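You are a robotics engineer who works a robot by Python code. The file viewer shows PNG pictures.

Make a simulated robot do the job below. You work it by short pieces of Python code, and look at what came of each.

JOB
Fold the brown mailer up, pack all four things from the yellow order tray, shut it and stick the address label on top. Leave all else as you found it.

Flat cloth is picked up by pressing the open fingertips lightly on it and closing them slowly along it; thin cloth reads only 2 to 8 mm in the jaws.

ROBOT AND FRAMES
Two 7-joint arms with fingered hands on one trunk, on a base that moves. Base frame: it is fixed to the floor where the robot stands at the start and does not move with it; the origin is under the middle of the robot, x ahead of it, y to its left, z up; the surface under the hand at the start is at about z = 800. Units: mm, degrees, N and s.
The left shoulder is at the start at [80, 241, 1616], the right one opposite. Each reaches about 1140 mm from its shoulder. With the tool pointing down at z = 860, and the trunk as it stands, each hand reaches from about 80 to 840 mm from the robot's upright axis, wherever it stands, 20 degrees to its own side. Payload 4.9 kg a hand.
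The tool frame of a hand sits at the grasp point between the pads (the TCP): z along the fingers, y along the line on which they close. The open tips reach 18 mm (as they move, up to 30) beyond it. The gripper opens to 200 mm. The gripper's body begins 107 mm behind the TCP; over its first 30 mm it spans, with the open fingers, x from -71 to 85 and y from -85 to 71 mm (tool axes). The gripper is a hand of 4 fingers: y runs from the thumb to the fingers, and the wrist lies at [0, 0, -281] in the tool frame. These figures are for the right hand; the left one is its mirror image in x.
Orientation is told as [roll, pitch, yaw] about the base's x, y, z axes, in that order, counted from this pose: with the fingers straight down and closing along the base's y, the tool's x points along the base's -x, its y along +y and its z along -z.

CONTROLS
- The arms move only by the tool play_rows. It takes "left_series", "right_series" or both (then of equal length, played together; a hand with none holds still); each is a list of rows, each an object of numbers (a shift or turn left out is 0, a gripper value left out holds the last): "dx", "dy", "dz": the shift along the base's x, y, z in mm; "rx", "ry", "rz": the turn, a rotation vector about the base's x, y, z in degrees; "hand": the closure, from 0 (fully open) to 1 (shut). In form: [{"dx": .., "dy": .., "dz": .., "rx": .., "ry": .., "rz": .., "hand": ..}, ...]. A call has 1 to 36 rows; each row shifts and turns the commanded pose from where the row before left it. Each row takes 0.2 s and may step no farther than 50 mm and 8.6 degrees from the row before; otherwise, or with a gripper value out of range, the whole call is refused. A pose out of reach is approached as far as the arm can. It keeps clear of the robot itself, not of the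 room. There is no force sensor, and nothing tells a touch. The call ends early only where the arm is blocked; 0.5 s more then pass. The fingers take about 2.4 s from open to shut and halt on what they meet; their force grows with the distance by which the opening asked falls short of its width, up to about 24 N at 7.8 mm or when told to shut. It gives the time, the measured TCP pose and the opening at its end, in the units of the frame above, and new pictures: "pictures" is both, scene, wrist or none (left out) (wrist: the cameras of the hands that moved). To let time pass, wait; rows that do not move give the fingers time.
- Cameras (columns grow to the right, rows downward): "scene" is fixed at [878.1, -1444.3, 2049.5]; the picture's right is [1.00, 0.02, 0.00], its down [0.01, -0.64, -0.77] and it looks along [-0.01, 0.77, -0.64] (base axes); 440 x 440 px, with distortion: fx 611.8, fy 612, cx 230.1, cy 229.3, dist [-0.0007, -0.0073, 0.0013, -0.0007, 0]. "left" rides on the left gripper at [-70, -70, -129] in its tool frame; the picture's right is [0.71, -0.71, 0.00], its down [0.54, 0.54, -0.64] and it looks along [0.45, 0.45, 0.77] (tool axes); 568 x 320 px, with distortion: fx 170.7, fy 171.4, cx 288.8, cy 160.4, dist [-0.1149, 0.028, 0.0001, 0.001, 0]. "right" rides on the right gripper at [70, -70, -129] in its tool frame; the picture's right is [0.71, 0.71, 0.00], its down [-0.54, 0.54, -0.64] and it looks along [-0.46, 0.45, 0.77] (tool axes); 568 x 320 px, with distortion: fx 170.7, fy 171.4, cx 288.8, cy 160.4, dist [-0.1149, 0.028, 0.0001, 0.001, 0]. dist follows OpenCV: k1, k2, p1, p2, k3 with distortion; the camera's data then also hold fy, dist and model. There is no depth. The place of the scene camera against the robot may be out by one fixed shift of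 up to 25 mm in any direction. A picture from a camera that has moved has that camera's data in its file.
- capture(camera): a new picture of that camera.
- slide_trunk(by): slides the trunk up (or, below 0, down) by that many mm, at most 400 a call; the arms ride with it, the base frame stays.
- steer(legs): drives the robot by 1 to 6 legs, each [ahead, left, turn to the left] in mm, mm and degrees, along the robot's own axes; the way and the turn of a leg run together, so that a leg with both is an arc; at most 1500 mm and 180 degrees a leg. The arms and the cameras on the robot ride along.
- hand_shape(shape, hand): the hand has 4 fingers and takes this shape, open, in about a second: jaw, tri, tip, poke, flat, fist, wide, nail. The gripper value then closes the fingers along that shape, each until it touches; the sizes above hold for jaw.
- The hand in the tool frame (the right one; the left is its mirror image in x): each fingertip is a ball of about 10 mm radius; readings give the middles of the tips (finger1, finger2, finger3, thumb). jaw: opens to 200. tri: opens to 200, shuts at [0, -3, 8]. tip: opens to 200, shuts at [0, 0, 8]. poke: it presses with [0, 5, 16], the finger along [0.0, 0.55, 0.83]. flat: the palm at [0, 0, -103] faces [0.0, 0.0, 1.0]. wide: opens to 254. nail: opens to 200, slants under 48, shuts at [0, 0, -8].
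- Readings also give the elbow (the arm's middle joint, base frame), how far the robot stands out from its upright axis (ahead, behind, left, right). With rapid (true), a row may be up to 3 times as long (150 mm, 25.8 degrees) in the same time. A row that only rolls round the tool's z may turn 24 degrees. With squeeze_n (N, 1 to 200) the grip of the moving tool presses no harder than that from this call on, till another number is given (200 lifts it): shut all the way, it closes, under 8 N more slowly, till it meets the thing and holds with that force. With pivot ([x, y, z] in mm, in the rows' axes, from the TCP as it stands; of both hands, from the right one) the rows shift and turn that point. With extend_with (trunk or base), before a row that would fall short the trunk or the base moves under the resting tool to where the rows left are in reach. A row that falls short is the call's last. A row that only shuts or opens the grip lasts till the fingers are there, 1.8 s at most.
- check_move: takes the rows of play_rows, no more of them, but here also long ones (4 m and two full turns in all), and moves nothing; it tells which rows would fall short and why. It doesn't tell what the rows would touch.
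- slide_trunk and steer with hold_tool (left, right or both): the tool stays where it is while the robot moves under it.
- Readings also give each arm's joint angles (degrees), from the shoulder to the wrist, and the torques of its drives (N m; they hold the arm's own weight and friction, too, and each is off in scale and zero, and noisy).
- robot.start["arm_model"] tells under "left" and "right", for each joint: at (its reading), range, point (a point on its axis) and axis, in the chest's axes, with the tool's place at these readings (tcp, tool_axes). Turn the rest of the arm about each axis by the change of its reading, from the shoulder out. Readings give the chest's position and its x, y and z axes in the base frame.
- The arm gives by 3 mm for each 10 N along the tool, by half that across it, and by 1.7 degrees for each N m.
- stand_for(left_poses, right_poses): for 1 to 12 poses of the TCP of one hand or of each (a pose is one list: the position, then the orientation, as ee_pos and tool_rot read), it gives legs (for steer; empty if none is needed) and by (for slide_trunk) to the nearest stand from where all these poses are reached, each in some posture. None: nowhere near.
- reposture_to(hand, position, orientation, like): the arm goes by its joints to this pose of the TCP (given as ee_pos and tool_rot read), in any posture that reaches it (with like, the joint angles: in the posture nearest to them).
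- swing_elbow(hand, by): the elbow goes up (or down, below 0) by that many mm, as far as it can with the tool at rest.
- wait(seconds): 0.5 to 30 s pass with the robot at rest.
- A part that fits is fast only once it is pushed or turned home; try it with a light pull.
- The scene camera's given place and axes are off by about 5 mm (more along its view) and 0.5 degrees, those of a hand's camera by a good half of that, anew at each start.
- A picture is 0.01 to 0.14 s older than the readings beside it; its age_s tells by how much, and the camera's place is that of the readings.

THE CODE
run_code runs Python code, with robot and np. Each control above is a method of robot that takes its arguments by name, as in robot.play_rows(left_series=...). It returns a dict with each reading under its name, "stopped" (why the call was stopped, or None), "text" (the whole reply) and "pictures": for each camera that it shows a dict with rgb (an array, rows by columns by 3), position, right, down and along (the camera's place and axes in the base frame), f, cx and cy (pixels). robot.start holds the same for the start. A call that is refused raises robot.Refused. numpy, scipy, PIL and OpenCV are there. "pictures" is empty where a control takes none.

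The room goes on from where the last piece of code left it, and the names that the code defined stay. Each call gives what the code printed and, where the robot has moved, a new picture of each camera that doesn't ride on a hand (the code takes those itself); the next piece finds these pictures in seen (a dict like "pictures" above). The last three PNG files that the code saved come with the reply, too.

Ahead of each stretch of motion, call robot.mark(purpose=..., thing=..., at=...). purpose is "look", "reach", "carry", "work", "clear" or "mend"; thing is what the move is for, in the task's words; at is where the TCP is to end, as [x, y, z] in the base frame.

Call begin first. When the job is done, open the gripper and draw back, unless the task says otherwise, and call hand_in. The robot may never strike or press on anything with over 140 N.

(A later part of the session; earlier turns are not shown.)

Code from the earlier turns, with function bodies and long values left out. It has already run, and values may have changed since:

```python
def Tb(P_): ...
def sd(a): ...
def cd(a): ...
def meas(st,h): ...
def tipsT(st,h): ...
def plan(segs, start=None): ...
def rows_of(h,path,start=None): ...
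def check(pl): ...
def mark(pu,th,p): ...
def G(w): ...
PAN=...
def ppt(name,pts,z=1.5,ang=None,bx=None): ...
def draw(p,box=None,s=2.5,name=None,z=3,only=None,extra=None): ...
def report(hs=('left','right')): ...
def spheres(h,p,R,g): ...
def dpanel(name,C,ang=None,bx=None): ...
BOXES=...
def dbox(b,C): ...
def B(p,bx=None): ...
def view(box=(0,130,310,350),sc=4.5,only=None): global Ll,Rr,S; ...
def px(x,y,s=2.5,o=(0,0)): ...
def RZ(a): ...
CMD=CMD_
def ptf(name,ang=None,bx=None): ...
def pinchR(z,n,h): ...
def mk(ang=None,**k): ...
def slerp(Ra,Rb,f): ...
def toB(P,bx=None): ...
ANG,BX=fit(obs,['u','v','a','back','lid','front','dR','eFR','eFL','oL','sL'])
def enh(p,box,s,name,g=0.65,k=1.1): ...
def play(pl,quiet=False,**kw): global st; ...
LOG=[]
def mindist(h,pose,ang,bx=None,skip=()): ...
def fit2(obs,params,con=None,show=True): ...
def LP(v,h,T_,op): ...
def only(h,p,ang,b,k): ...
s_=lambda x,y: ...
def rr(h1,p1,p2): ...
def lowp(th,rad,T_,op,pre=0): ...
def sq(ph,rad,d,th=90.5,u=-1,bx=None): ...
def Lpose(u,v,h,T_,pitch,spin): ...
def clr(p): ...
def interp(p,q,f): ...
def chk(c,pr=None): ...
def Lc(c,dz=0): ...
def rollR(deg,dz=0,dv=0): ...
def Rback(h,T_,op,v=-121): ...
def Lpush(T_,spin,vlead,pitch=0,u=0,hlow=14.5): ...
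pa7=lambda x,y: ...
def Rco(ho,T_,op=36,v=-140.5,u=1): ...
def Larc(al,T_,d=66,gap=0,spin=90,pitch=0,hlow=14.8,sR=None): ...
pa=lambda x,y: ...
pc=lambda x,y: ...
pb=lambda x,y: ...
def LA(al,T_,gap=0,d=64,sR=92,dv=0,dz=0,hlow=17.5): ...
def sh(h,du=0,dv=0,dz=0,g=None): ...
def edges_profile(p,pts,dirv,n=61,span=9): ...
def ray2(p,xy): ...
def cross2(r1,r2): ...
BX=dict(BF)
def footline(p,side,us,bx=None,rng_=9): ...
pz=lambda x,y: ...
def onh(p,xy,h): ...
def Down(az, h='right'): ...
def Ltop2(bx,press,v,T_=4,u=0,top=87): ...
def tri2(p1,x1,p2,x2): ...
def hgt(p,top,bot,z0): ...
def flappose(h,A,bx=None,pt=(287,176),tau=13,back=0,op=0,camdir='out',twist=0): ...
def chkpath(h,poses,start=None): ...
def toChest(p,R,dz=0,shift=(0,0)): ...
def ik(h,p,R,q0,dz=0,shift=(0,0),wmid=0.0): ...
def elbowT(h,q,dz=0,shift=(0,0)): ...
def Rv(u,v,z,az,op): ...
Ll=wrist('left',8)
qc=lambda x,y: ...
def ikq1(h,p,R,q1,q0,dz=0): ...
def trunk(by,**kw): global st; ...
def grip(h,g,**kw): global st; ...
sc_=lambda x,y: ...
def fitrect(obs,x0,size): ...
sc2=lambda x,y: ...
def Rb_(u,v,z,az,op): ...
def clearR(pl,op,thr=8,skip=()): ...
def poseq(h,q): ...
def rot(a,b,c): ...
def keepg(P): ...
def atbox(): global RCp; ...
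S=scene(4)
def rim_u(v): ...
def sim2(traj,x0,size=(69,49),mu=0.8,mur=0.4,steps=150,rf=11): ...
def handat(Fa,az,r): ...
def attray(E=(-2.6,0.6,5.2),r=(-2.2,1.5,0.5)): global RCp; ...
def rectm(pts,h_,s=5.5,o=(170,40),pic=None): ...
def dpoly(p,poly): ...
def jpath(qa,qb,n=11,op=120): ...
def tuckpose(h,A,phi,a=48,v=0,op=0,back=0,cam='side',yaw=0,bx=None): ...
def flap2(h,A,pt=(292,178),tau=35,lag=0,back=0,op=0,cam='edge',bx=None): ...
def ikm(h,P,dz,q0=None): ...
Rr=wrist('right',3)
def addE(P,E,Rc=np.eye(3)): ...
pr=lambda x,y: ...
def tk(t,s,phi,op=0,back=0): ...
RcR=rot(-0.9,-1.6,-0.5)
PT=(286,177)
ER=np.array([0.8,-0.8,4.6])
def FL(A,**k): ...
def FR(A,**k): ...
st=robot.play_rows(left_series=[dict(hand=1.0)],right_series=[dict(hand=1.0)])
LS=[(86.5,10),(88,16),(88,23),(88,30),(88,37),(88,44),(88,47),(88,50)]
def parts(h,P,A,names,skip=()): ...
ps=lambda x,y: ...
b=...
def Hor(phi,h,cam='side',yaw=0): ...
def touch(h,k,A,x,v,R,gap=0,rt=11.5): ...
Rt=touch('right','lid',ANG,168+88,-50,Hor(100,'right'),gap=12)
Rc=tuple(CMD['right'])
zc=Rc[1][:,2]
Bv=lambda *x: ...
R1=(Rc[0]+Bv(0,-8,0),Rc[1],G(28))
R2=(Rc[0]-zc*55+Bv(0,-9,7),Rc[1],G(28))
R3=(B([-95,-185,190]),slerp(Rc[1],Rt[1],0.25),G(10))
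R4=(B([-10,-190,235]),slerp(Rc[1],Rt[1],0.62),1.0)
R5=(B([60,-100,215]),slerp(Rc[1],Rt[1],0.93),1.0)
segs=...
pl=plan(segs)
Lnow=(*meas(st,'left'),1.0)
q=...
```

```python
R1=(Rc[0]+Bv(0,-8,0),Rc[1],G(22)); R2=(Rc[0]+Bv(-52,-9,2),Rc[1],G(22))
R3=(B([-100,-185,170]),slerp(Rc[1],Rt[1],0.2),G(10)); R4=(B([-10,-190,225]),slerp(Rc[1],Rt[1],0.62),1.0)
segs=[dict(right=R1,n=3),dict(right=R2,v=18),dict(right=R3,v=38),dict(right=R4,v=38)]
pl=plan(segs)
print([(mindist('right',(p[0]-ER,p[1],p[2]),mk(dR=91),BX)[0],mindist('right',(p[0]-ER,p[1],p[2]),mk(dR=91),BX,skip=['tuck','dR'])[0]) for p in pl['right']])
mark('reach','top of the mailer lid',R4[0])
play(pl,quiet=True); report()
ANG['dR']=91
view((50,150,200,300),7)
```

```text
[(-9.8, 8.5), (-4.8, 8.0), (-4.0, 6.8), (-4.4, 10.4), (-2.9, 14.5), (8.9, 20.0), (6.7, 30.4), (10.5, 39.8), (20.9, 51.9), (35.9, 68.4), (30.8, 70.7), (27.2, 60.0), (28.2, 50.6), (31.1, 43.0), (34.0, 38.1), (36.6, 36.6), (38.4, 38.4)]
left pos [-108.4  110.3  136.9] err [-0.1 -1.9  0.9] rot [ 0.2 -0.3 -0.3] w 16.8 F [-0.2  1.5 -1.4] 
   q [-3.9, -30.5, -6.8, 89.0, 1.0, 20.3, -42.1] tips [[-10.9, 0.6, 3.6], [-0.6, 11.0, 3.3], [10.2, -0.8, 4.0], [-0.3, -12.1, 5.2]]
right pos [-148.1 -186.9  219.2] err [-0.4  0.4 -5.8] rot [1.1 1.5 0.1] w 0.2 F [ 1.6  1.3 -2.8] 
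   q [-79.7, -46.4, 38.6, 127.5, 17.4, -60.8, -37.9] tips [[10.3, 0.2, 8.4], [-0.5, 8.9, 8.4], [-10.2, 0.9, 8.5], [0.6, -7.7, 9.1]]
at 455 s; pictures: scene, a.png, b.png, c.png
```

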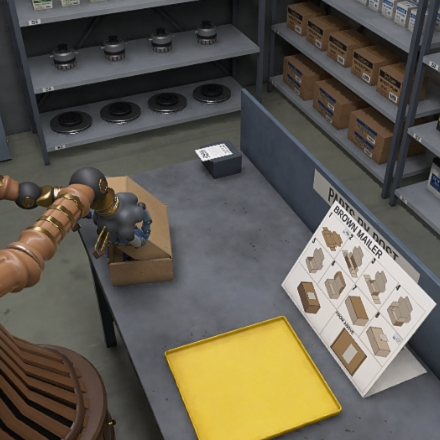

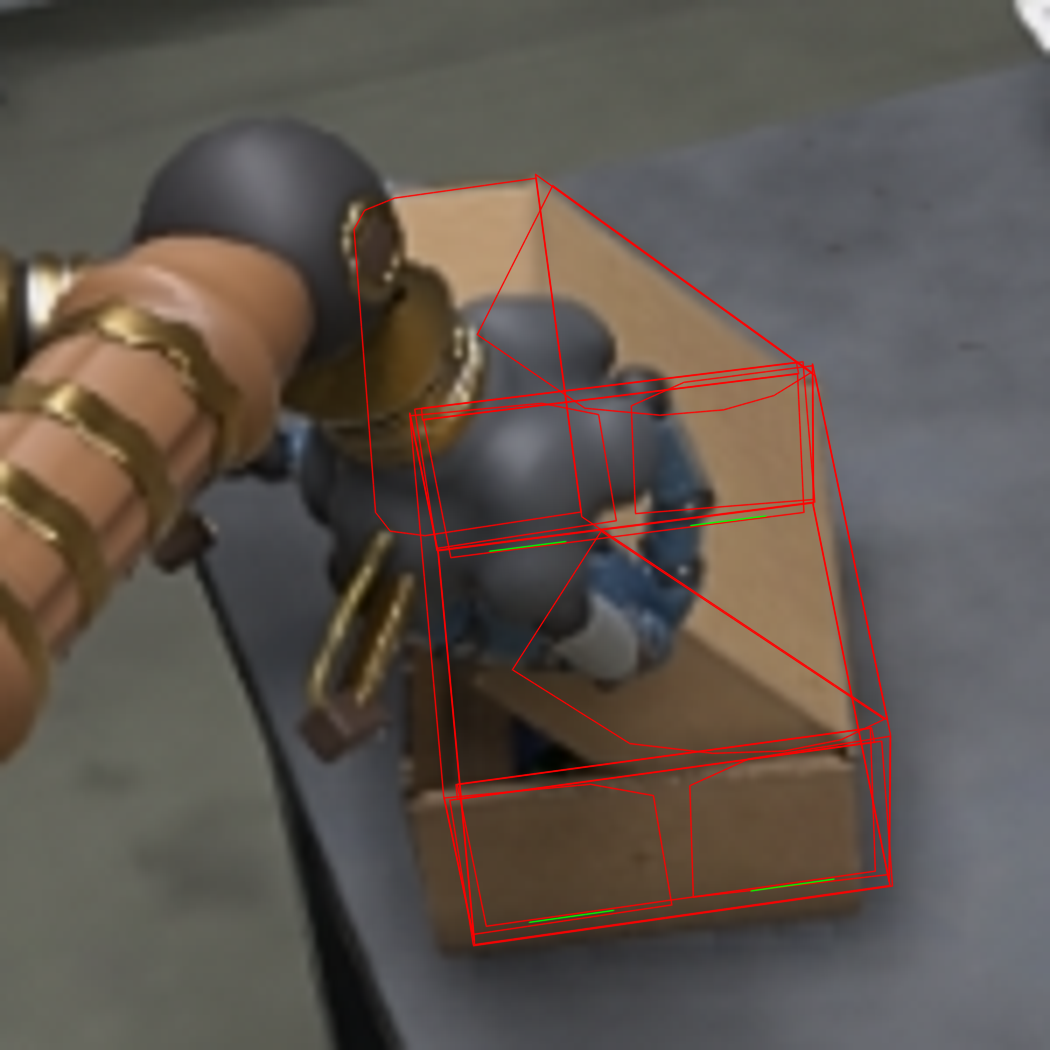

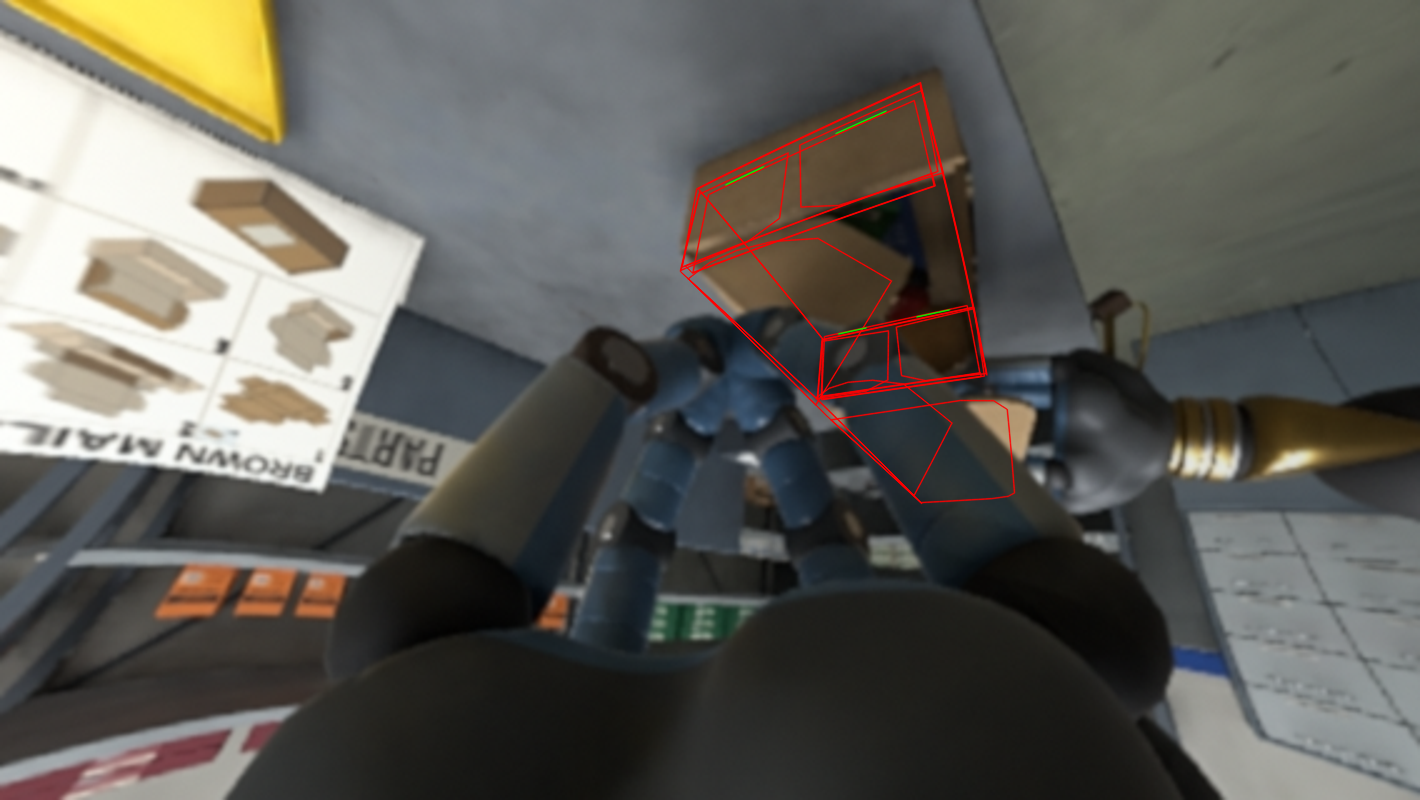

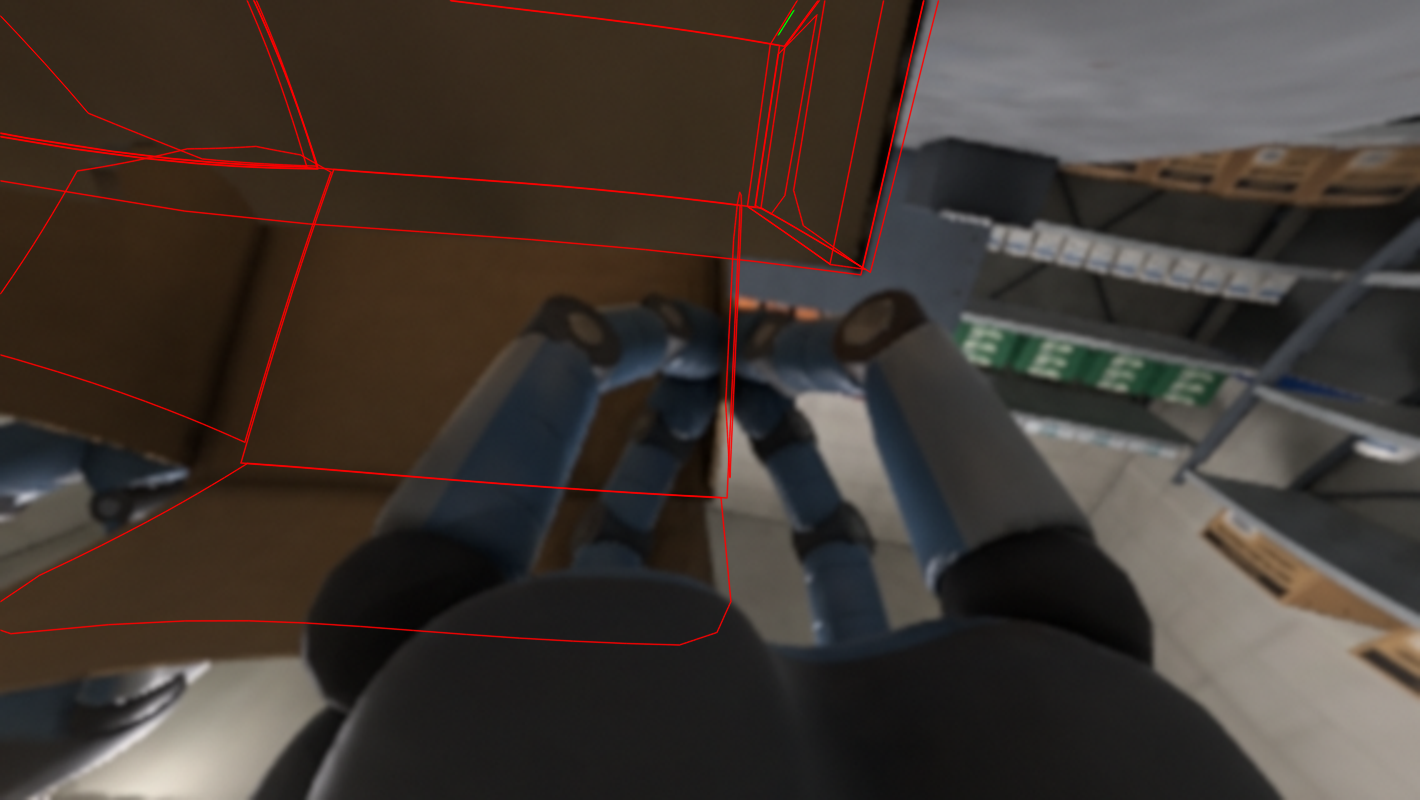

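```python
enh(Rr,(250,15,430,185),6,'b.png',g=0.8)
ps=lambda x,y: px(x,y,7,(50,150))
ob=[(S,'oR',[(87,-131)],ps(861,910)),(S,'oR',[(-87,-131)],ps(440,952)),(S,'oR',[(-87,-212.5)],ps(408,803)),(Rr,'oR',[(87,-131)],px(697,170)),(Rr,'oR',[(-87,-131)],px(938,68)),(Rr,'oR',[(-87,-212.5)],px(967,158)),(Ll,'oL',[(-87,131),(-87,212.5)],px(895,130)),(Ll,'oL',[(-87,131),(-87,212.5)],px(866,262))]
a,b=fit2(ob,['u','v','a']); BX.update(b)
ob=[(S,'lid',[(336,119)],ps(535,180)),(Rr,'dR',[(305,-194)],px(912,263)),(Rr,'dR',[(242,-194)],px(835,218)),(Rr,'tuck',[(409,-110)],px(1028,407)),(S,'lid',[(168,-119),(336,-119)],ps(760,678)),(S,'lid',[(168,-119),(336,-119)],ps(845,735))]
a,b=fit2(ob,['back','lid','tuck']); ANG.update(a)
draw(Rr,(250,15,430,215),5,'b.png',z=1.5); draw(S,(50,150,200,300),7,'a.png',z=1.5)
Rt=touch('right','lid',ANG,168+88,-50,Hor(98,'right'),gap=12)
R5=(B([52,-110,205]),slerp(CMD['right'][1],Rt[1],0.8),1.0)
pl=plan([dict(right=R5,v=35),dict(right=addE(Rt,ER,RcR),v=25)]); check(pl)
q=np.array(st['right_joint angles'])
for p in pl['right']:
    q,e=ik('right',p[0],p[1],q); pp=(p[0]-ER,p[1],p[2]); print(np.round(toB(pp[0])),mindist('right',pp,ANG,BX),np.round(q),round(e))
```

```text
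{'u': -104.8, 'v': -8.5, 'a': -15.6} res [ 0.3 -0.2 -0.1  0.1  0.1  0.1 -0.7 -0.4 -0.6  1.1  0.7  1.1  1.   0.8  0.6 -0.2 -0.6 -0.5  0.3 -0.9]
{'back': 85.4, 'lid': 47.7, 'tuck': 42.1} res [-0.7  0.4  0.4  0.7  0.1  0.4  0.7 -1.5 -0.9  0.1  0.2  0.6 -0.4 -0.6]
right 8 rows: every row is in reach
right fingertips at the last pose, as now bent (base frame): [[666.0, -102.0, 963.0], [665.0, -89.0, 963.0], [677.0, -85.0, 961.0], [678.0, -99.0, 961.0]]
[  15. -168.  216.] (27.6, 'f21', 'lid') [-88. -44.  46. 125.  22. -68. -42.] 0
[  24. -154.  212.] (24.0, 'f21', 'lid') [-96. -43.  53. 122.  29. -74. -47.] 0
[  33. -139.  208.] (22.7, 'f2tip', 'lid') [-104.  -41.   60.  118.   34.  -79.  -51.] 0
[  42. -124.  204.] (22.1, 'f1tip', 'lid') [-107.  -32.   69.  113.   34.  -90.  -63.] 0
[  51. -109.  200.] (24.7, 'f12', 'lid') [-107.   -5.   90.  107.   11. -106.  -94.] 3
[ 54. -90. 191.] (20.5, 'f1tip', 'lid') [-107.   -1.   90.  106.    7. -105.  -97.] 18
[ 56. -70. 181.] (16.3, 'f1tip', 'lid') [ -81.   15.   75.   98.  -12. -107. -113.] 0
[ 59. -50. 172.] (12.1, 'f1tip', 'lid') [ -77.   19.   71.   93.  -16. -105. -115.] 0
at 455 s; pictures: scene, b.png, a.png
```

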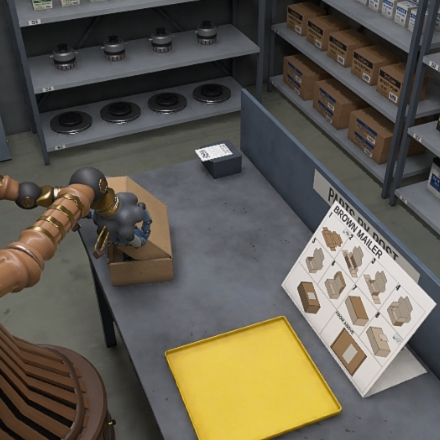

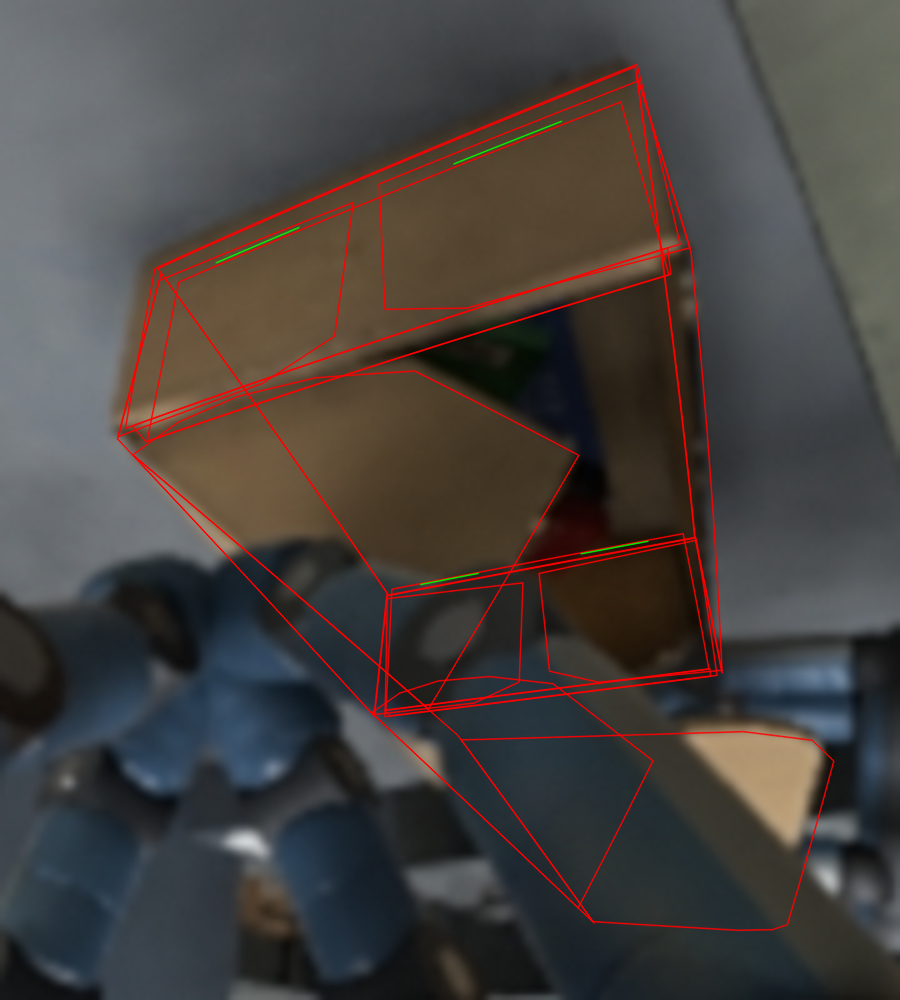

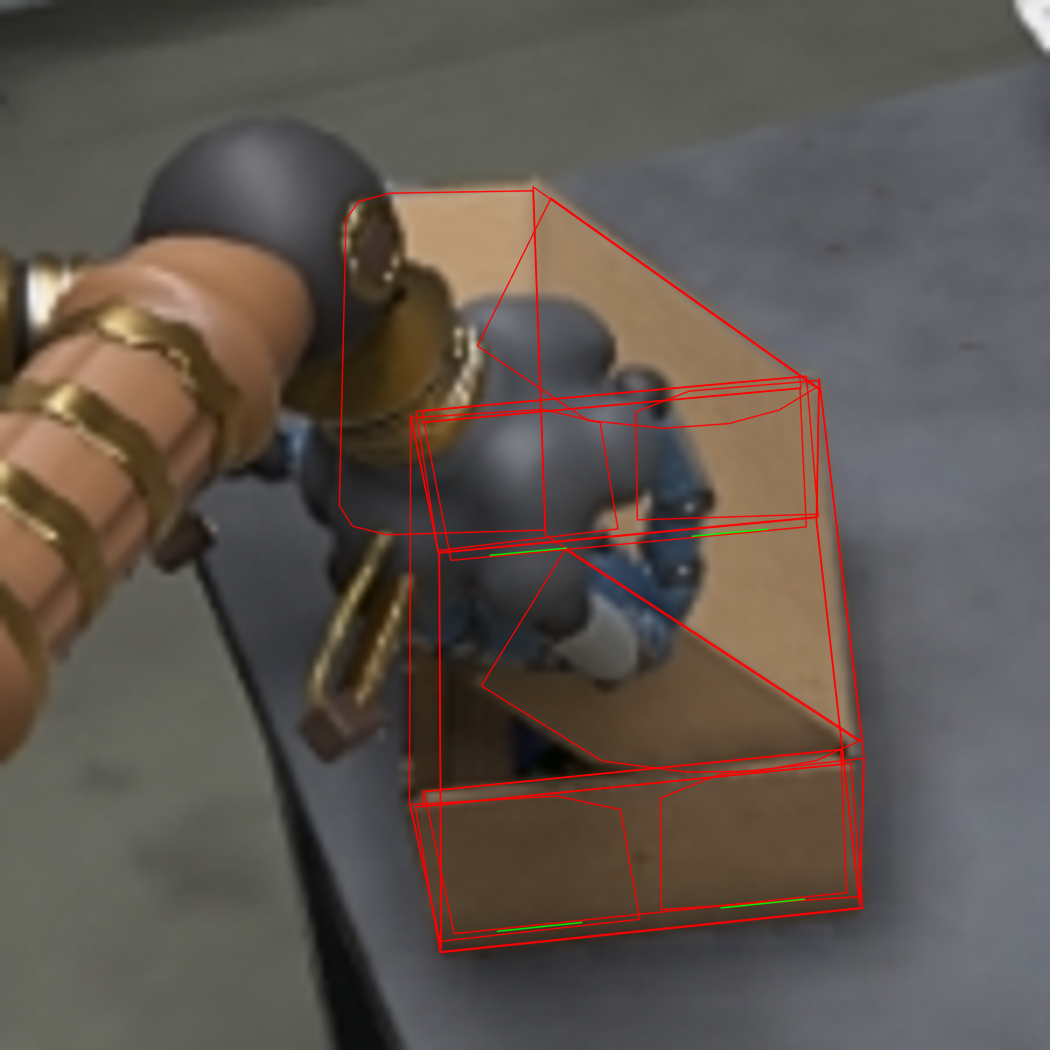

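```python
e0=Tb(st['right_elbow']); P=meas(st,'right'); q,e=ik('right',P[0],P[1],np.array([-10,-25,0,127,0,-80,-80.])); print(e0,np.round(q),elbowT('right',q))
mark('reach','top of the mailer lid',Rt[0])
st=robot.swing_elbow(hand='right',by=float(elbowT('right',q)[2]-3-e0[2])); LOG.append(st['text']); print(st['stopped'],st['t'],st['right_joint angles'])
ER=np.array([0.3,-0.5,5.5]); RcR=rot(-0.8,-0.3,0)
pl=plan([dict(right=addE(R5,ER),v=35),dict(right=addE(Rt,ER,RcR),v=25)])
t=chkpath('right',[addE(R5,ER),addE(Rt,ER,RcR)]); print(t)
if 'every' in t:
    play(pl,quiet=True); report()
    Rp,t=ptf('lid'); print([np.round((x-t)@Rp,1) for x in tipsT(st,'right')])
    view((50,130,200,300),6)
```

```text
[-544.  -559.3  515.8] [ -8. -26.   5. 127.  16. -76. -87.] [-674.6 -284.7  424.8]
None 457.6 [-28.3, -28.6, 17.3, 127.3, 17.5, -72.2, -76.6]
every row is in reach
right 
left pos [-108.6  110.8  135.6] err [-0.3 -1.3 -0.4] rot [ 0.3 -0.2 -0.2] w 16.8 F [ 0.6  1.4 -1.6] 
   q [-3.8, -30.5, -6.8, 88.9, 1.0, 20.5, -42.2] tips [[-10.9, 0.6, 3.6], [-0.6, 11.0, 3.3], [10.2, -0.8, 4.0], [-0.3, -12.1, 5.2]]
right pos [-62.  -69.6 171.6] err [-0.7  3.3 -5.9] rot [ 0.3  1.6 -0.7] w 0.2 F [-0.3 -0.2  1.1] 
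   q [-37.8, 9.7, 20.5, 91.7, 1.1, -108.8, -100.9] tips [[10.3, 0.2, 8.4], [-0.5, 8.9, 8.4], [-10.2, 0.9, 8.5], [0.6, -7.7, 9.1]]
[array([257.2, -54.5, -22.3]), array([255.8, -40.8, -23.2]), array([245.8, -39.7, -30.8]), array([246.9, -53.4, -29.4])]
at 460 s; pictures: scene, a.png, b.png, c.png
```

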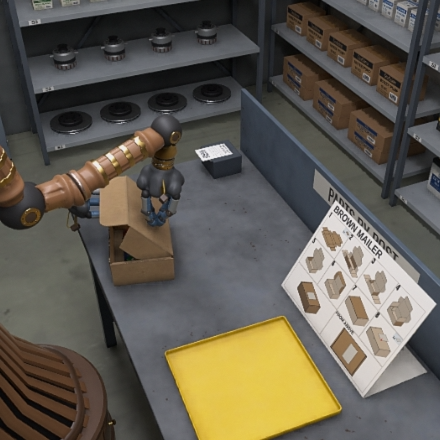

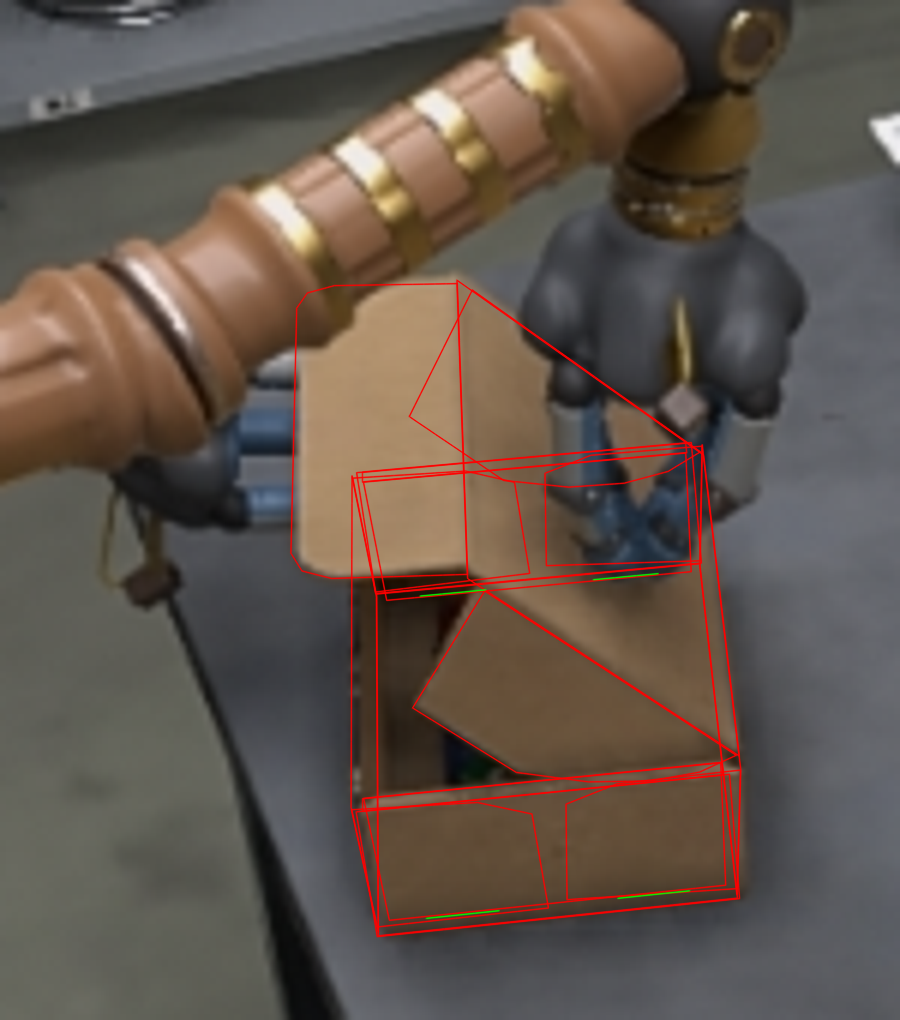

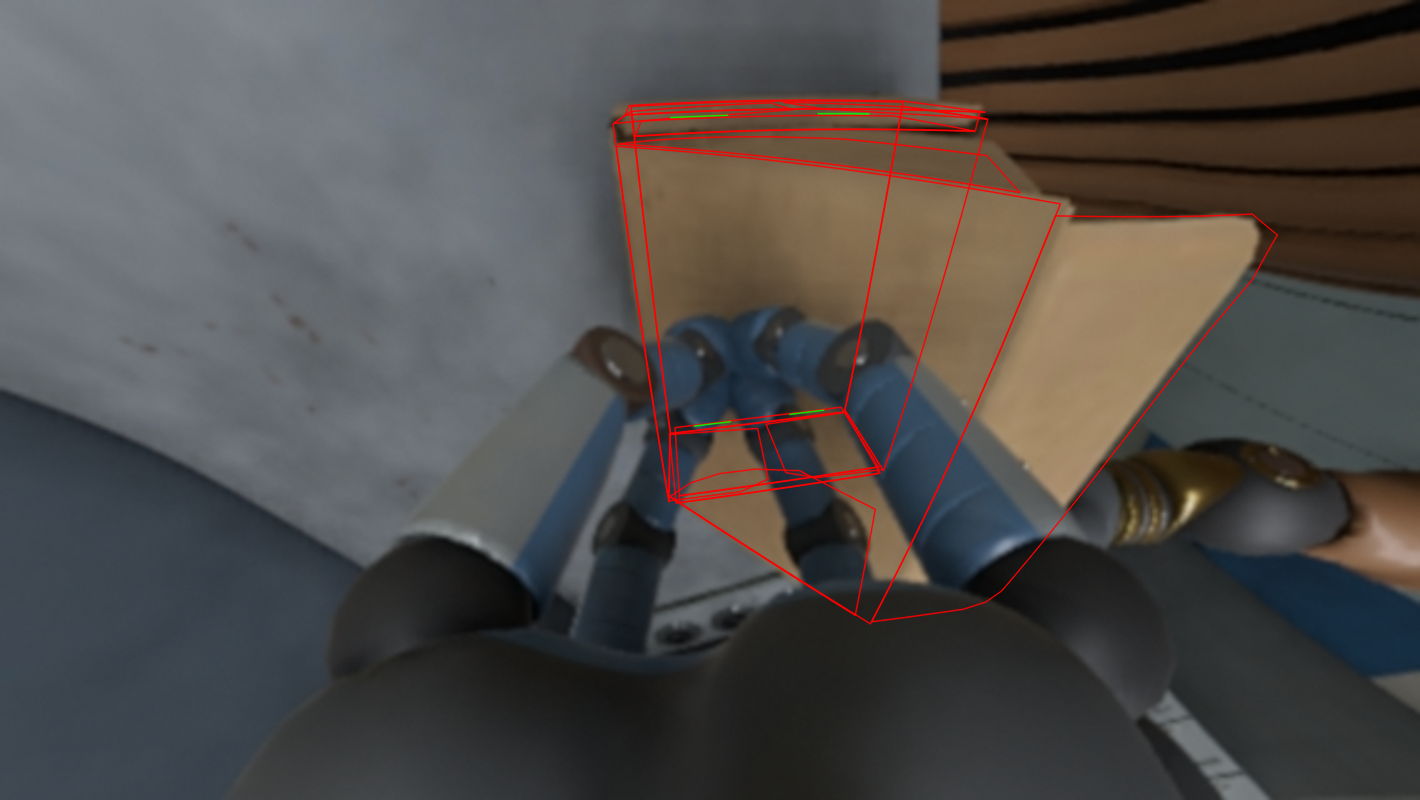

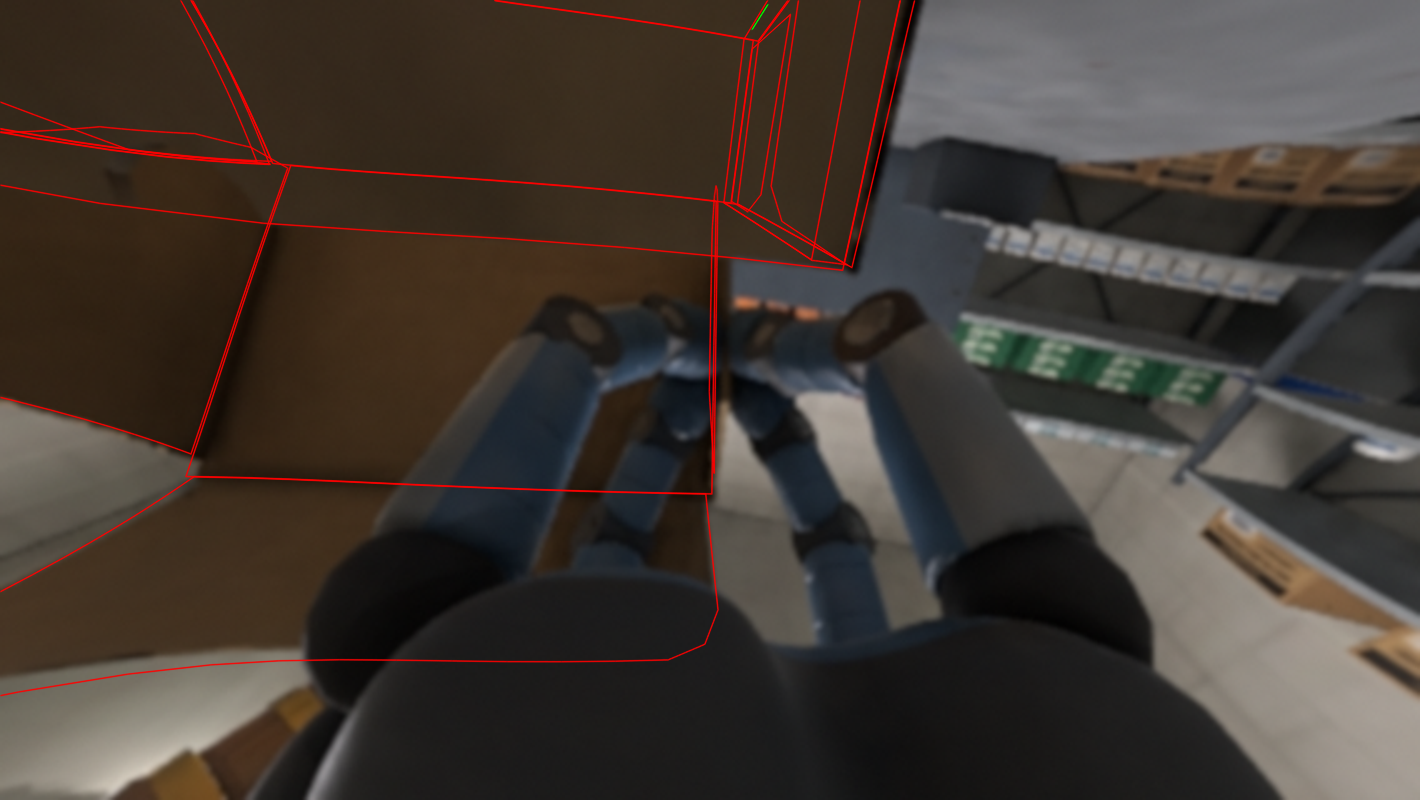

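```python
Rp,t=ptf('lid'); nl=-Rp[:,2]
Rg=(CMD['right'][0]-nl*10.3,CMD['right'][1],1.0)
Lc_=tuple(CMD['left']); A2=mk(tuck=53,dL=91)
EL=np.array([-0.3,1.0,0.5])
Lt=touch('left','tuck',A2,336+60,45,Hor(72,'left','down'),gap=14)
L1=(Lc_[0]+Bv(0,7,0),Lc_[1],G(22)); L2=(Lc_[0]+Bv(-48,9,1),Lc_[1],G(22))
L3=(B([-95,180,168]),slerp(Lc_[1],Lt[1],0.3),G(10)); L4=(B([-125,150,235]),slerp(Lc_[1],Lt[1],0.7),1.0); L5=(B([-100,75,250]),slerp(Lc_[1],Lt[1],0.95),1.0)
segs=[dict(right=Rg,n=2),dict(left=L1,n=3),dict(left=L2,v=18),dict(left=L3,v=38),dict(left=L4,v=35),dict(left=L5,v=35),dict(left=addE(Lt,EL),v=20)]
pl=plan(segs); q=np.array(st['left_joint angles'])
for i,p in enumerate(pl['left']):
    q,e=ik('left',p[0],p[1],q); print(i,np.round(toB(p[0])),mindist('left',p,A2,BX),mindist('left',p,A2,BX,skip=['tuck','dL']),rr(0,p,Rg)[0],np.round(q),round(e))
check(pl)
```

```text
0 [-36. 115. 136.] (-10.5, 'f20', 'tuck') (9.8, 'th1', 'oL') 90.0 [ -4. -30.  -7.  88.   1.  20. -42.] 0
1 [-36. 115. 136.] (-10.5, 'f20', 'tuck') (9.8, 'th1', 'oL') 90.0 [ -4. -30.  -7.  88.   1.  20. -42.] 0
2 [-36. 118. 136.] (-10.5, 'f20', 'tuck') (11.5, 'th1', 'oL') 91.4 [ -4. -30.  -6.  88.   1.  20. -42.] 0
3 [-36. 120. 136.] (-10.5, 'f20', 'tuck') (10.8, 'f10', 'front') 91.7 [ -4. -30.  -6.  88.   1.  20. -41.] 0
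4 [-36. 122. 136.] (-10.5, 'f20', 'tuck') (9.5, 'f10', 'front') 92.1 [ -5. -30.  -6.  88.   1.  20. -41.] 0
5 [-52. 123. 136.] (-10.5, 'f20', 'tuck') (11.7, 'f10', 'front') 103.6 [ -5. -32.  -5.  89.   1.  21. -41.] 0
6 [-68. 124. 137.] (-9.0, 'f20', 'tuck') (16.3, 'f11', 'front') 115.3 [ -6. -33.  -4.  90.   1.  22. -41.] 0
7 [-84. 124. 137.] (-2.8, 'f21', 'tuck') (20.9, 'f11', 'front') 127.2 [ -7. -35.  -4.  91.   1.  23. -40.] 0
8 [-88. 143. 147.] (-6.5, 'f21', 'tuck') (34.3, 'f11', 'front') 137.5 [-11. -37.  -0.  98.   1.  12. -39.] 0
9 [-91. 161. 158.] (7.7, 'f21', 'tuck') (48.0, 'f11', 'front') 149.4 [-15. -39.   4. 105.   2.   1. -38.] 0
10 [-95. 180. 168.] (26.7, 'f21', 'tuck') (64.8, 'f21', 'lid') 162.7 [-21. -40.   8. 111.   4. -10. -38.] 0
11 [-102.  172.  185.] (26.8, 'f21', 'tuck') (66.0, 'f21', 'lid') 160.2 [-21. -42.   8. 117.   3. -22. -38.] 0
12 [-110.  165.  201.] (29.0, 'f22', 'tuck') (70.5, 'f22', 'lid') 158.8 [-22. -42.   8. 123.   3. -33. -38.] 0
13 [-118.  157.  218.] (33.2, 'f2tip', 'tuck') (77.1, 'f22', 'lid') 158.2 [-23. -41.   9. 128.   4. -45. -39.] 0
14 [-125.  150.  235.] (39.5, 'f2tip', 'tuck') (85.9, 'f2tip', 'lid') 157.2 [-24. -39.   9. 132.   4. -57. -39.] 0
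15 [-117.  125.  240.] (28.2, 'f1tip', 'tuck') (77.0, 'f2tip', 'lid') 130.9 [-25. -35.   6. 133.   1. -68. -38.] 0
16 [-108.  100.  245.] (26.8, 'f1tip', 'tuck') (71.3, 'f2tip', 'lid') 105.8 [-26. -30.   4. 133.  -1. -78. -36.] 0
17 [-100.   75.  250.] (30.3, 'thtip', 'tuck') (66.4, 'f2tip', 'lid') 82.6 [-27. -24.   2. 132.  -3. -87. -35.] 0
18 [-91.  60. 243.] (23.0, 'thtip', 'tuck') (55.0, 'f2tip', 'lid') 67.6 [-27. -22.   1. 130.  -3. -89. -34.] 0
19 [-81.  46. 237.] (15.7, 'f1tip', 'tuck') (43.7, 'f2tip', 'lid') 54.1 [-28. -19.  -1. 127.  -4. -91. -33.] 0
left 20 rows: every row is in reach
left fingertips at the last pose, as now bent (base frame): [[516.0, -31.0, 1030.0], [531.0, -29.0, 1034.0], [527.0, -13.0, 1034.0], [514.0, -15.0, 1029.0]]
right 20 rows: every row is in reach
right fingertips at the last pose, as now bent (base frame): [[658.0, -103.0, 957.0], [656.0, -90.0, 957.0], [669.0, -86.0, 955.0], [670.0, -100.0, 955.0]]
at 460 s; pictures: scene
```

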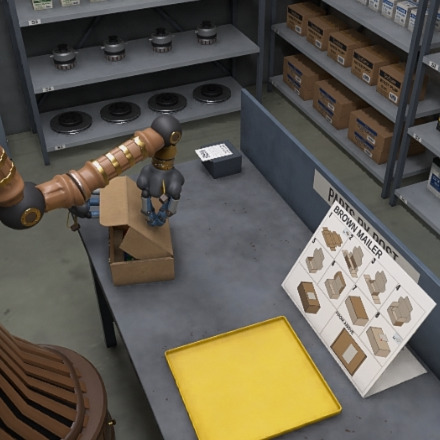

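```python
L2=(Lc_[0]+Bv(-58,10,1),Lc_[1],G(22)); L3=(B([-103,182,165]),slerp(Lc_[1],Lt[1],0.3),G(10))
segs=[dict(right=Rg,n=2),dict(left=L1,n=3),dict(left=L2,v=20),dict(left=L3,v=38),dict(left=L4,v=35),dict(left=L5,v=35),dict(left=addE(Lt,EL),v=20)]
pl=plan(segs); t=robot.check_move(left_series=rows_of('left',pl['left']))['text']; print(t[:200])
if 'every' in t:
    mark('reach','tuck of the mailer lid',Lt[0])
    play(pl,quiet=True); report()
    ANG.update(tuck=53,dL=91)
    view((50,130,200,300),6)
```

```text
every row is in reach
left fingertips at the last pose, as now bent (base frame): [[516.0, -30.0, 1030.0], [531.0, -29.0, 1034.0], [527.0, -13.0, 1034.0], [514.0, -14.0, 1028.0]]
left pos [-169.6   56.4  235.4] err [ 1.2 -1.1 -1.6] rot [-0.4  0.  -0.2] w 19.4 F [ 0.6 -0.3  0. ] 
   q [-28.8, -19.8, -0.2, 128.2, -4.1, -90.6, -32.1] tips [[1.2, 3.6, -3.3], [11.0, 9.9, 3.1], [10.8, -5.0, 3.0], [0.7, -11.7, 3.3]]
right pos [-69.9 -69.  164.2] err [-1.3  2.  -6.2] rot [ 0.3  1.8 -0.5] w 0.2 F [ 0.1 -0.3  0.3] 
   q [-38.2, 8.8, 20.2, 91.8, 1.5, -108.1, -100.3] tips [[10.3, 0.2, 8.4], [-0.5, 8.9, 8.4], [-9.7, -0.5, 9.3], [0.6, -7.7, 9.1]]
at 465 s; pictures: scene, a.png, b.png, c.png
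```

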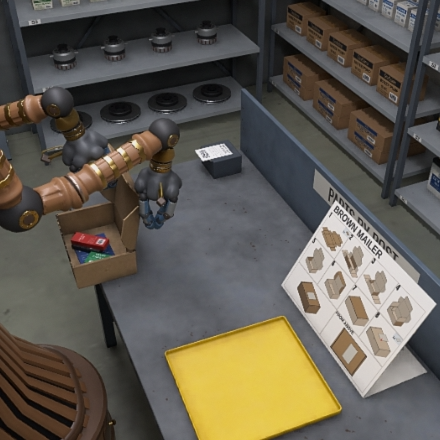

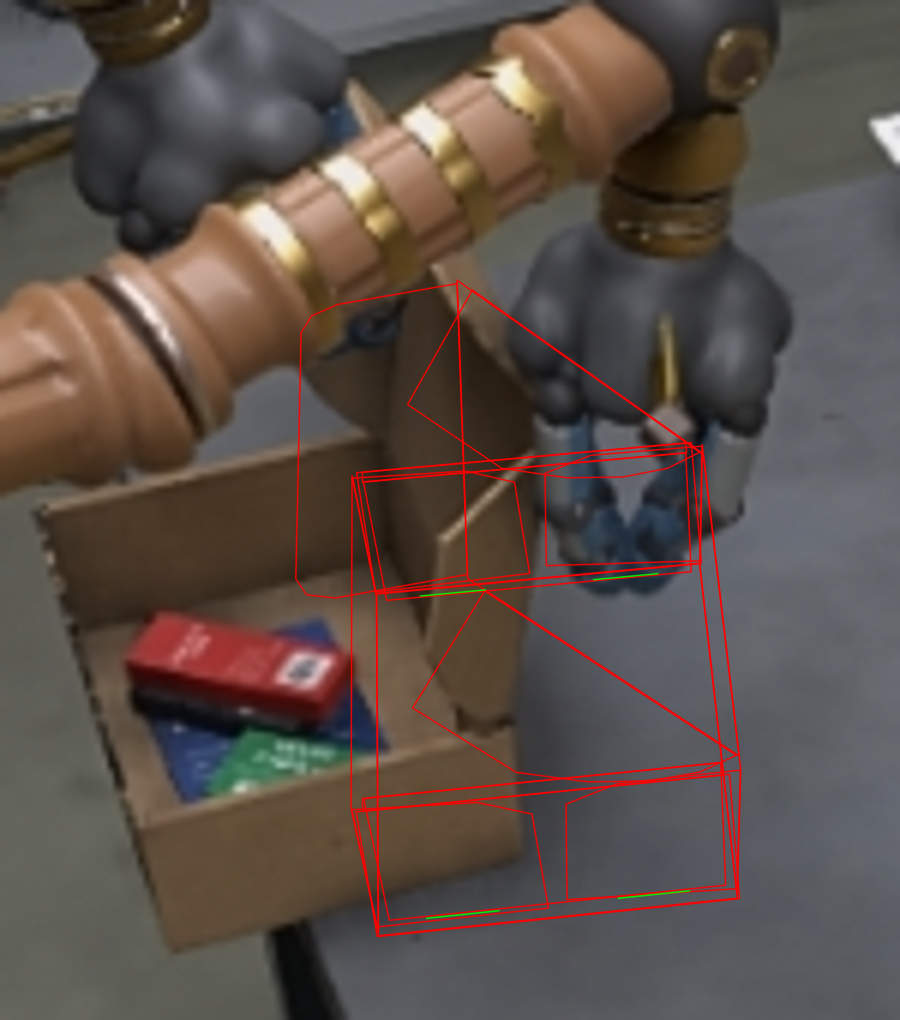

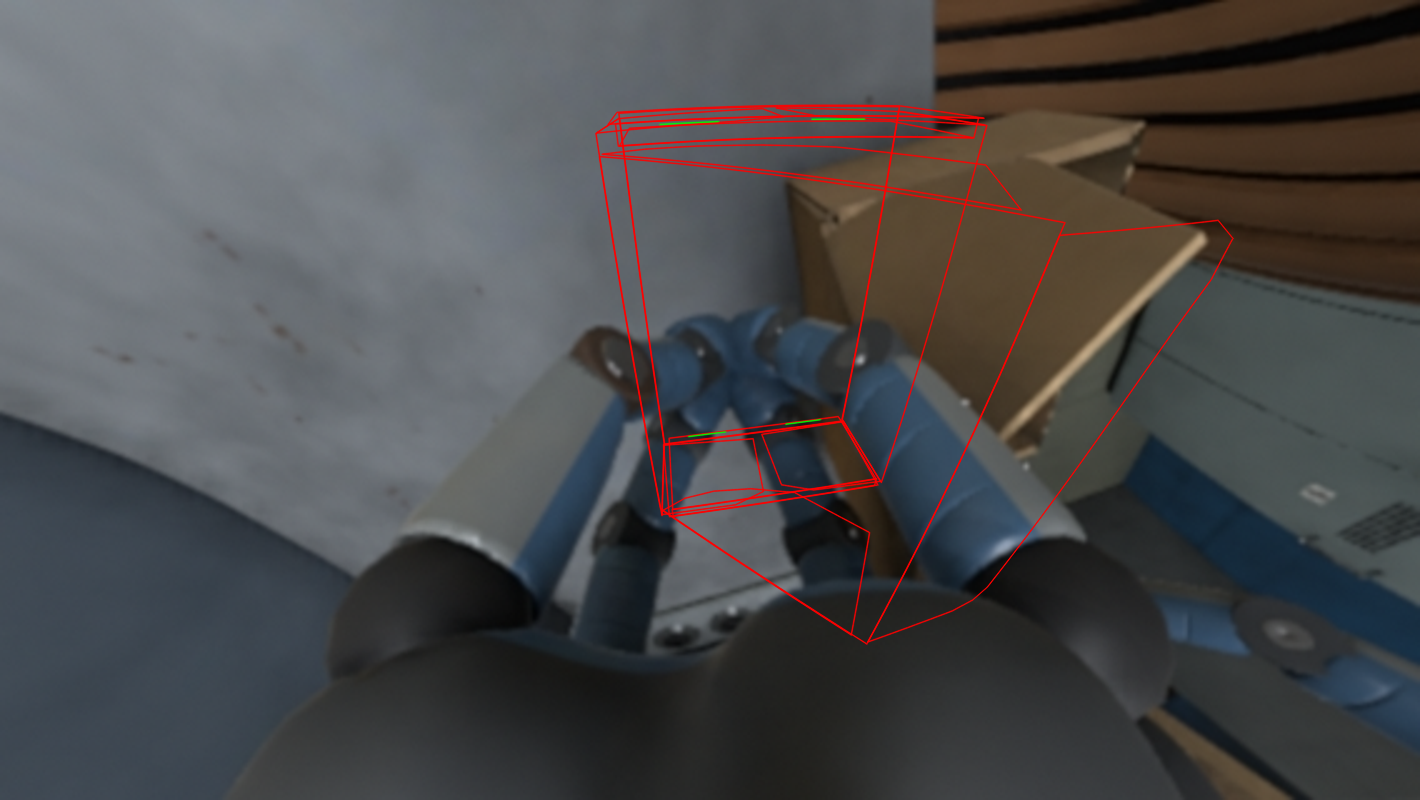

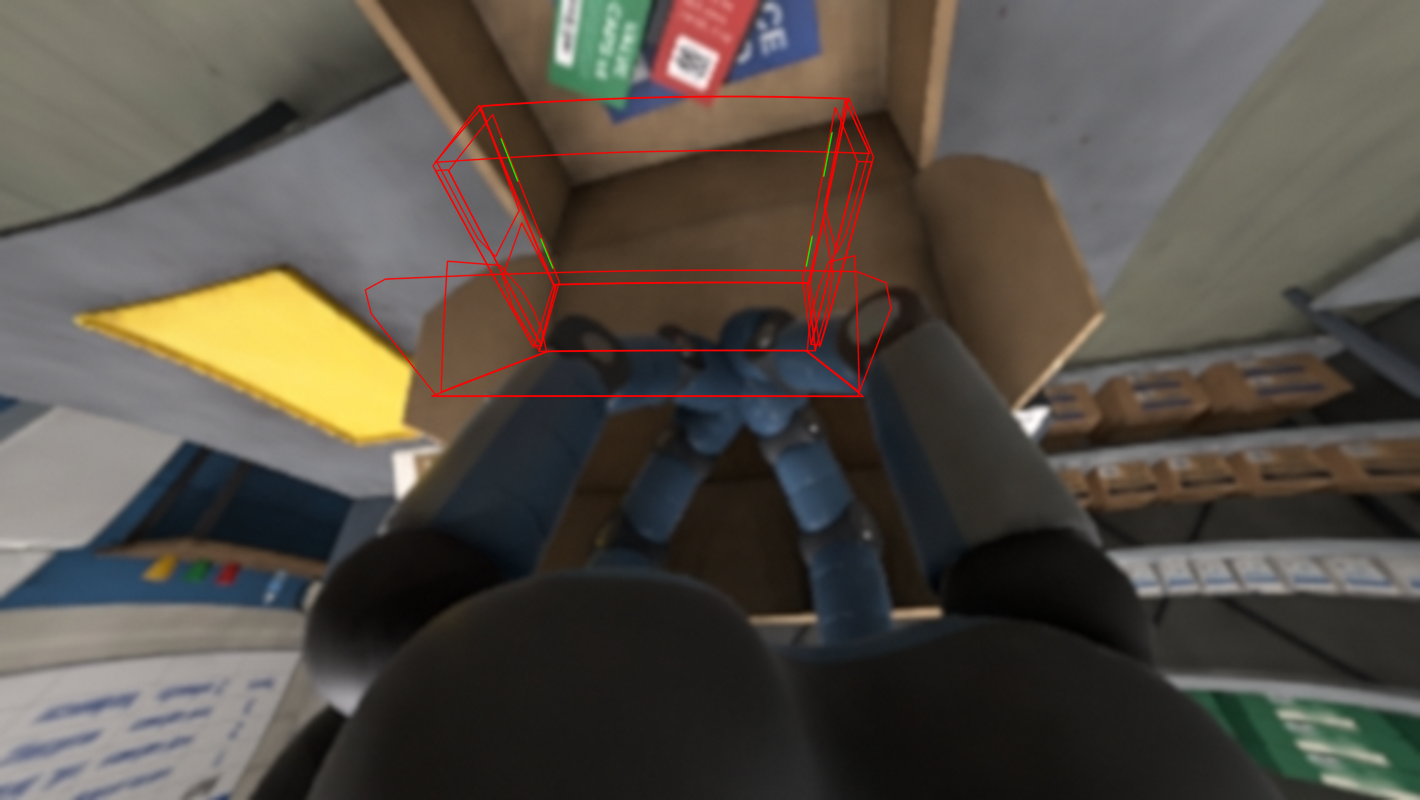

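```python
enh(S,(45,150,165,300),7,'a.png',g=0.8); enh(Rr,(290,20,520,260),4.3,'b.png',g=0.8); enh(Ll,(120,0,460,280),3.7,'c.png',g=0.65)
print(LOG[-1])
```

```text
t: 464.9
left_ee_pos: [522.2, -21.7, 1035.4]
left_tool_rot: [13.3, 12.4, -124.9]
left_gripper_width: 19.4
left_shape: jaw
left_fingertips: [[1.2, 3.6, -3.3], [11.0, 9.9, 3.1], [10.8, -5.0, 3.0], [0.7, -11.7, 3.3]]
left_joint angles: [-28.8, -19.8, -0.2, 128.2, -4.1, -90.6, -32.1]
left_joint torques: [0.1, 6.08, -0.35, 12.79, -0.33, 0.98, 0.04]
left_elbow: [27.0, 2.8, 1215.5]
right_ee_pos: [664.8, -94.8, 964.2]
right_tool_rot: [6.0, 7.2, 53.6]
right_gripper_width: 0.2
right_shape: jaw
right_fingertips: [[10.3, 0.2, 8.4], [-0.5, 8.9, 8.4], [-9.7, -0.5, 9.3], [0.6, -7.7, 9.1]]
right_joint angles: [-38.2, 8.8, 20.2, 91.8, 1.5, -108.1, -100.3]
right_joint torques: [-2.56, 23.49, 0.2, 13.77, -0.14, -0.38, 0.01]
right_elbow: [400.1, -362.8, 1210.7]
left joints allow a turn about the tool's z of: [180.0, -160.0]
right joints allow a turn about the tool's z of: [280.0, -70.0]
trunk travel left (down, up): [-665.0, 175.0]
robot x, y, heading: [167.0, -261.1, 24.0]
stands out: [624.0, 300.0, 375.0, 350.0]
chest position: [168.7, -260.5, 1647.0]
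chest axes: [[0.9132, 0.4074, -0.0022], [-0.4074, 0.9132, -0.0004], [0.0019, 0.0012, 1.0]]
at 465 s; pictures: a.png, b.png, c.png
```

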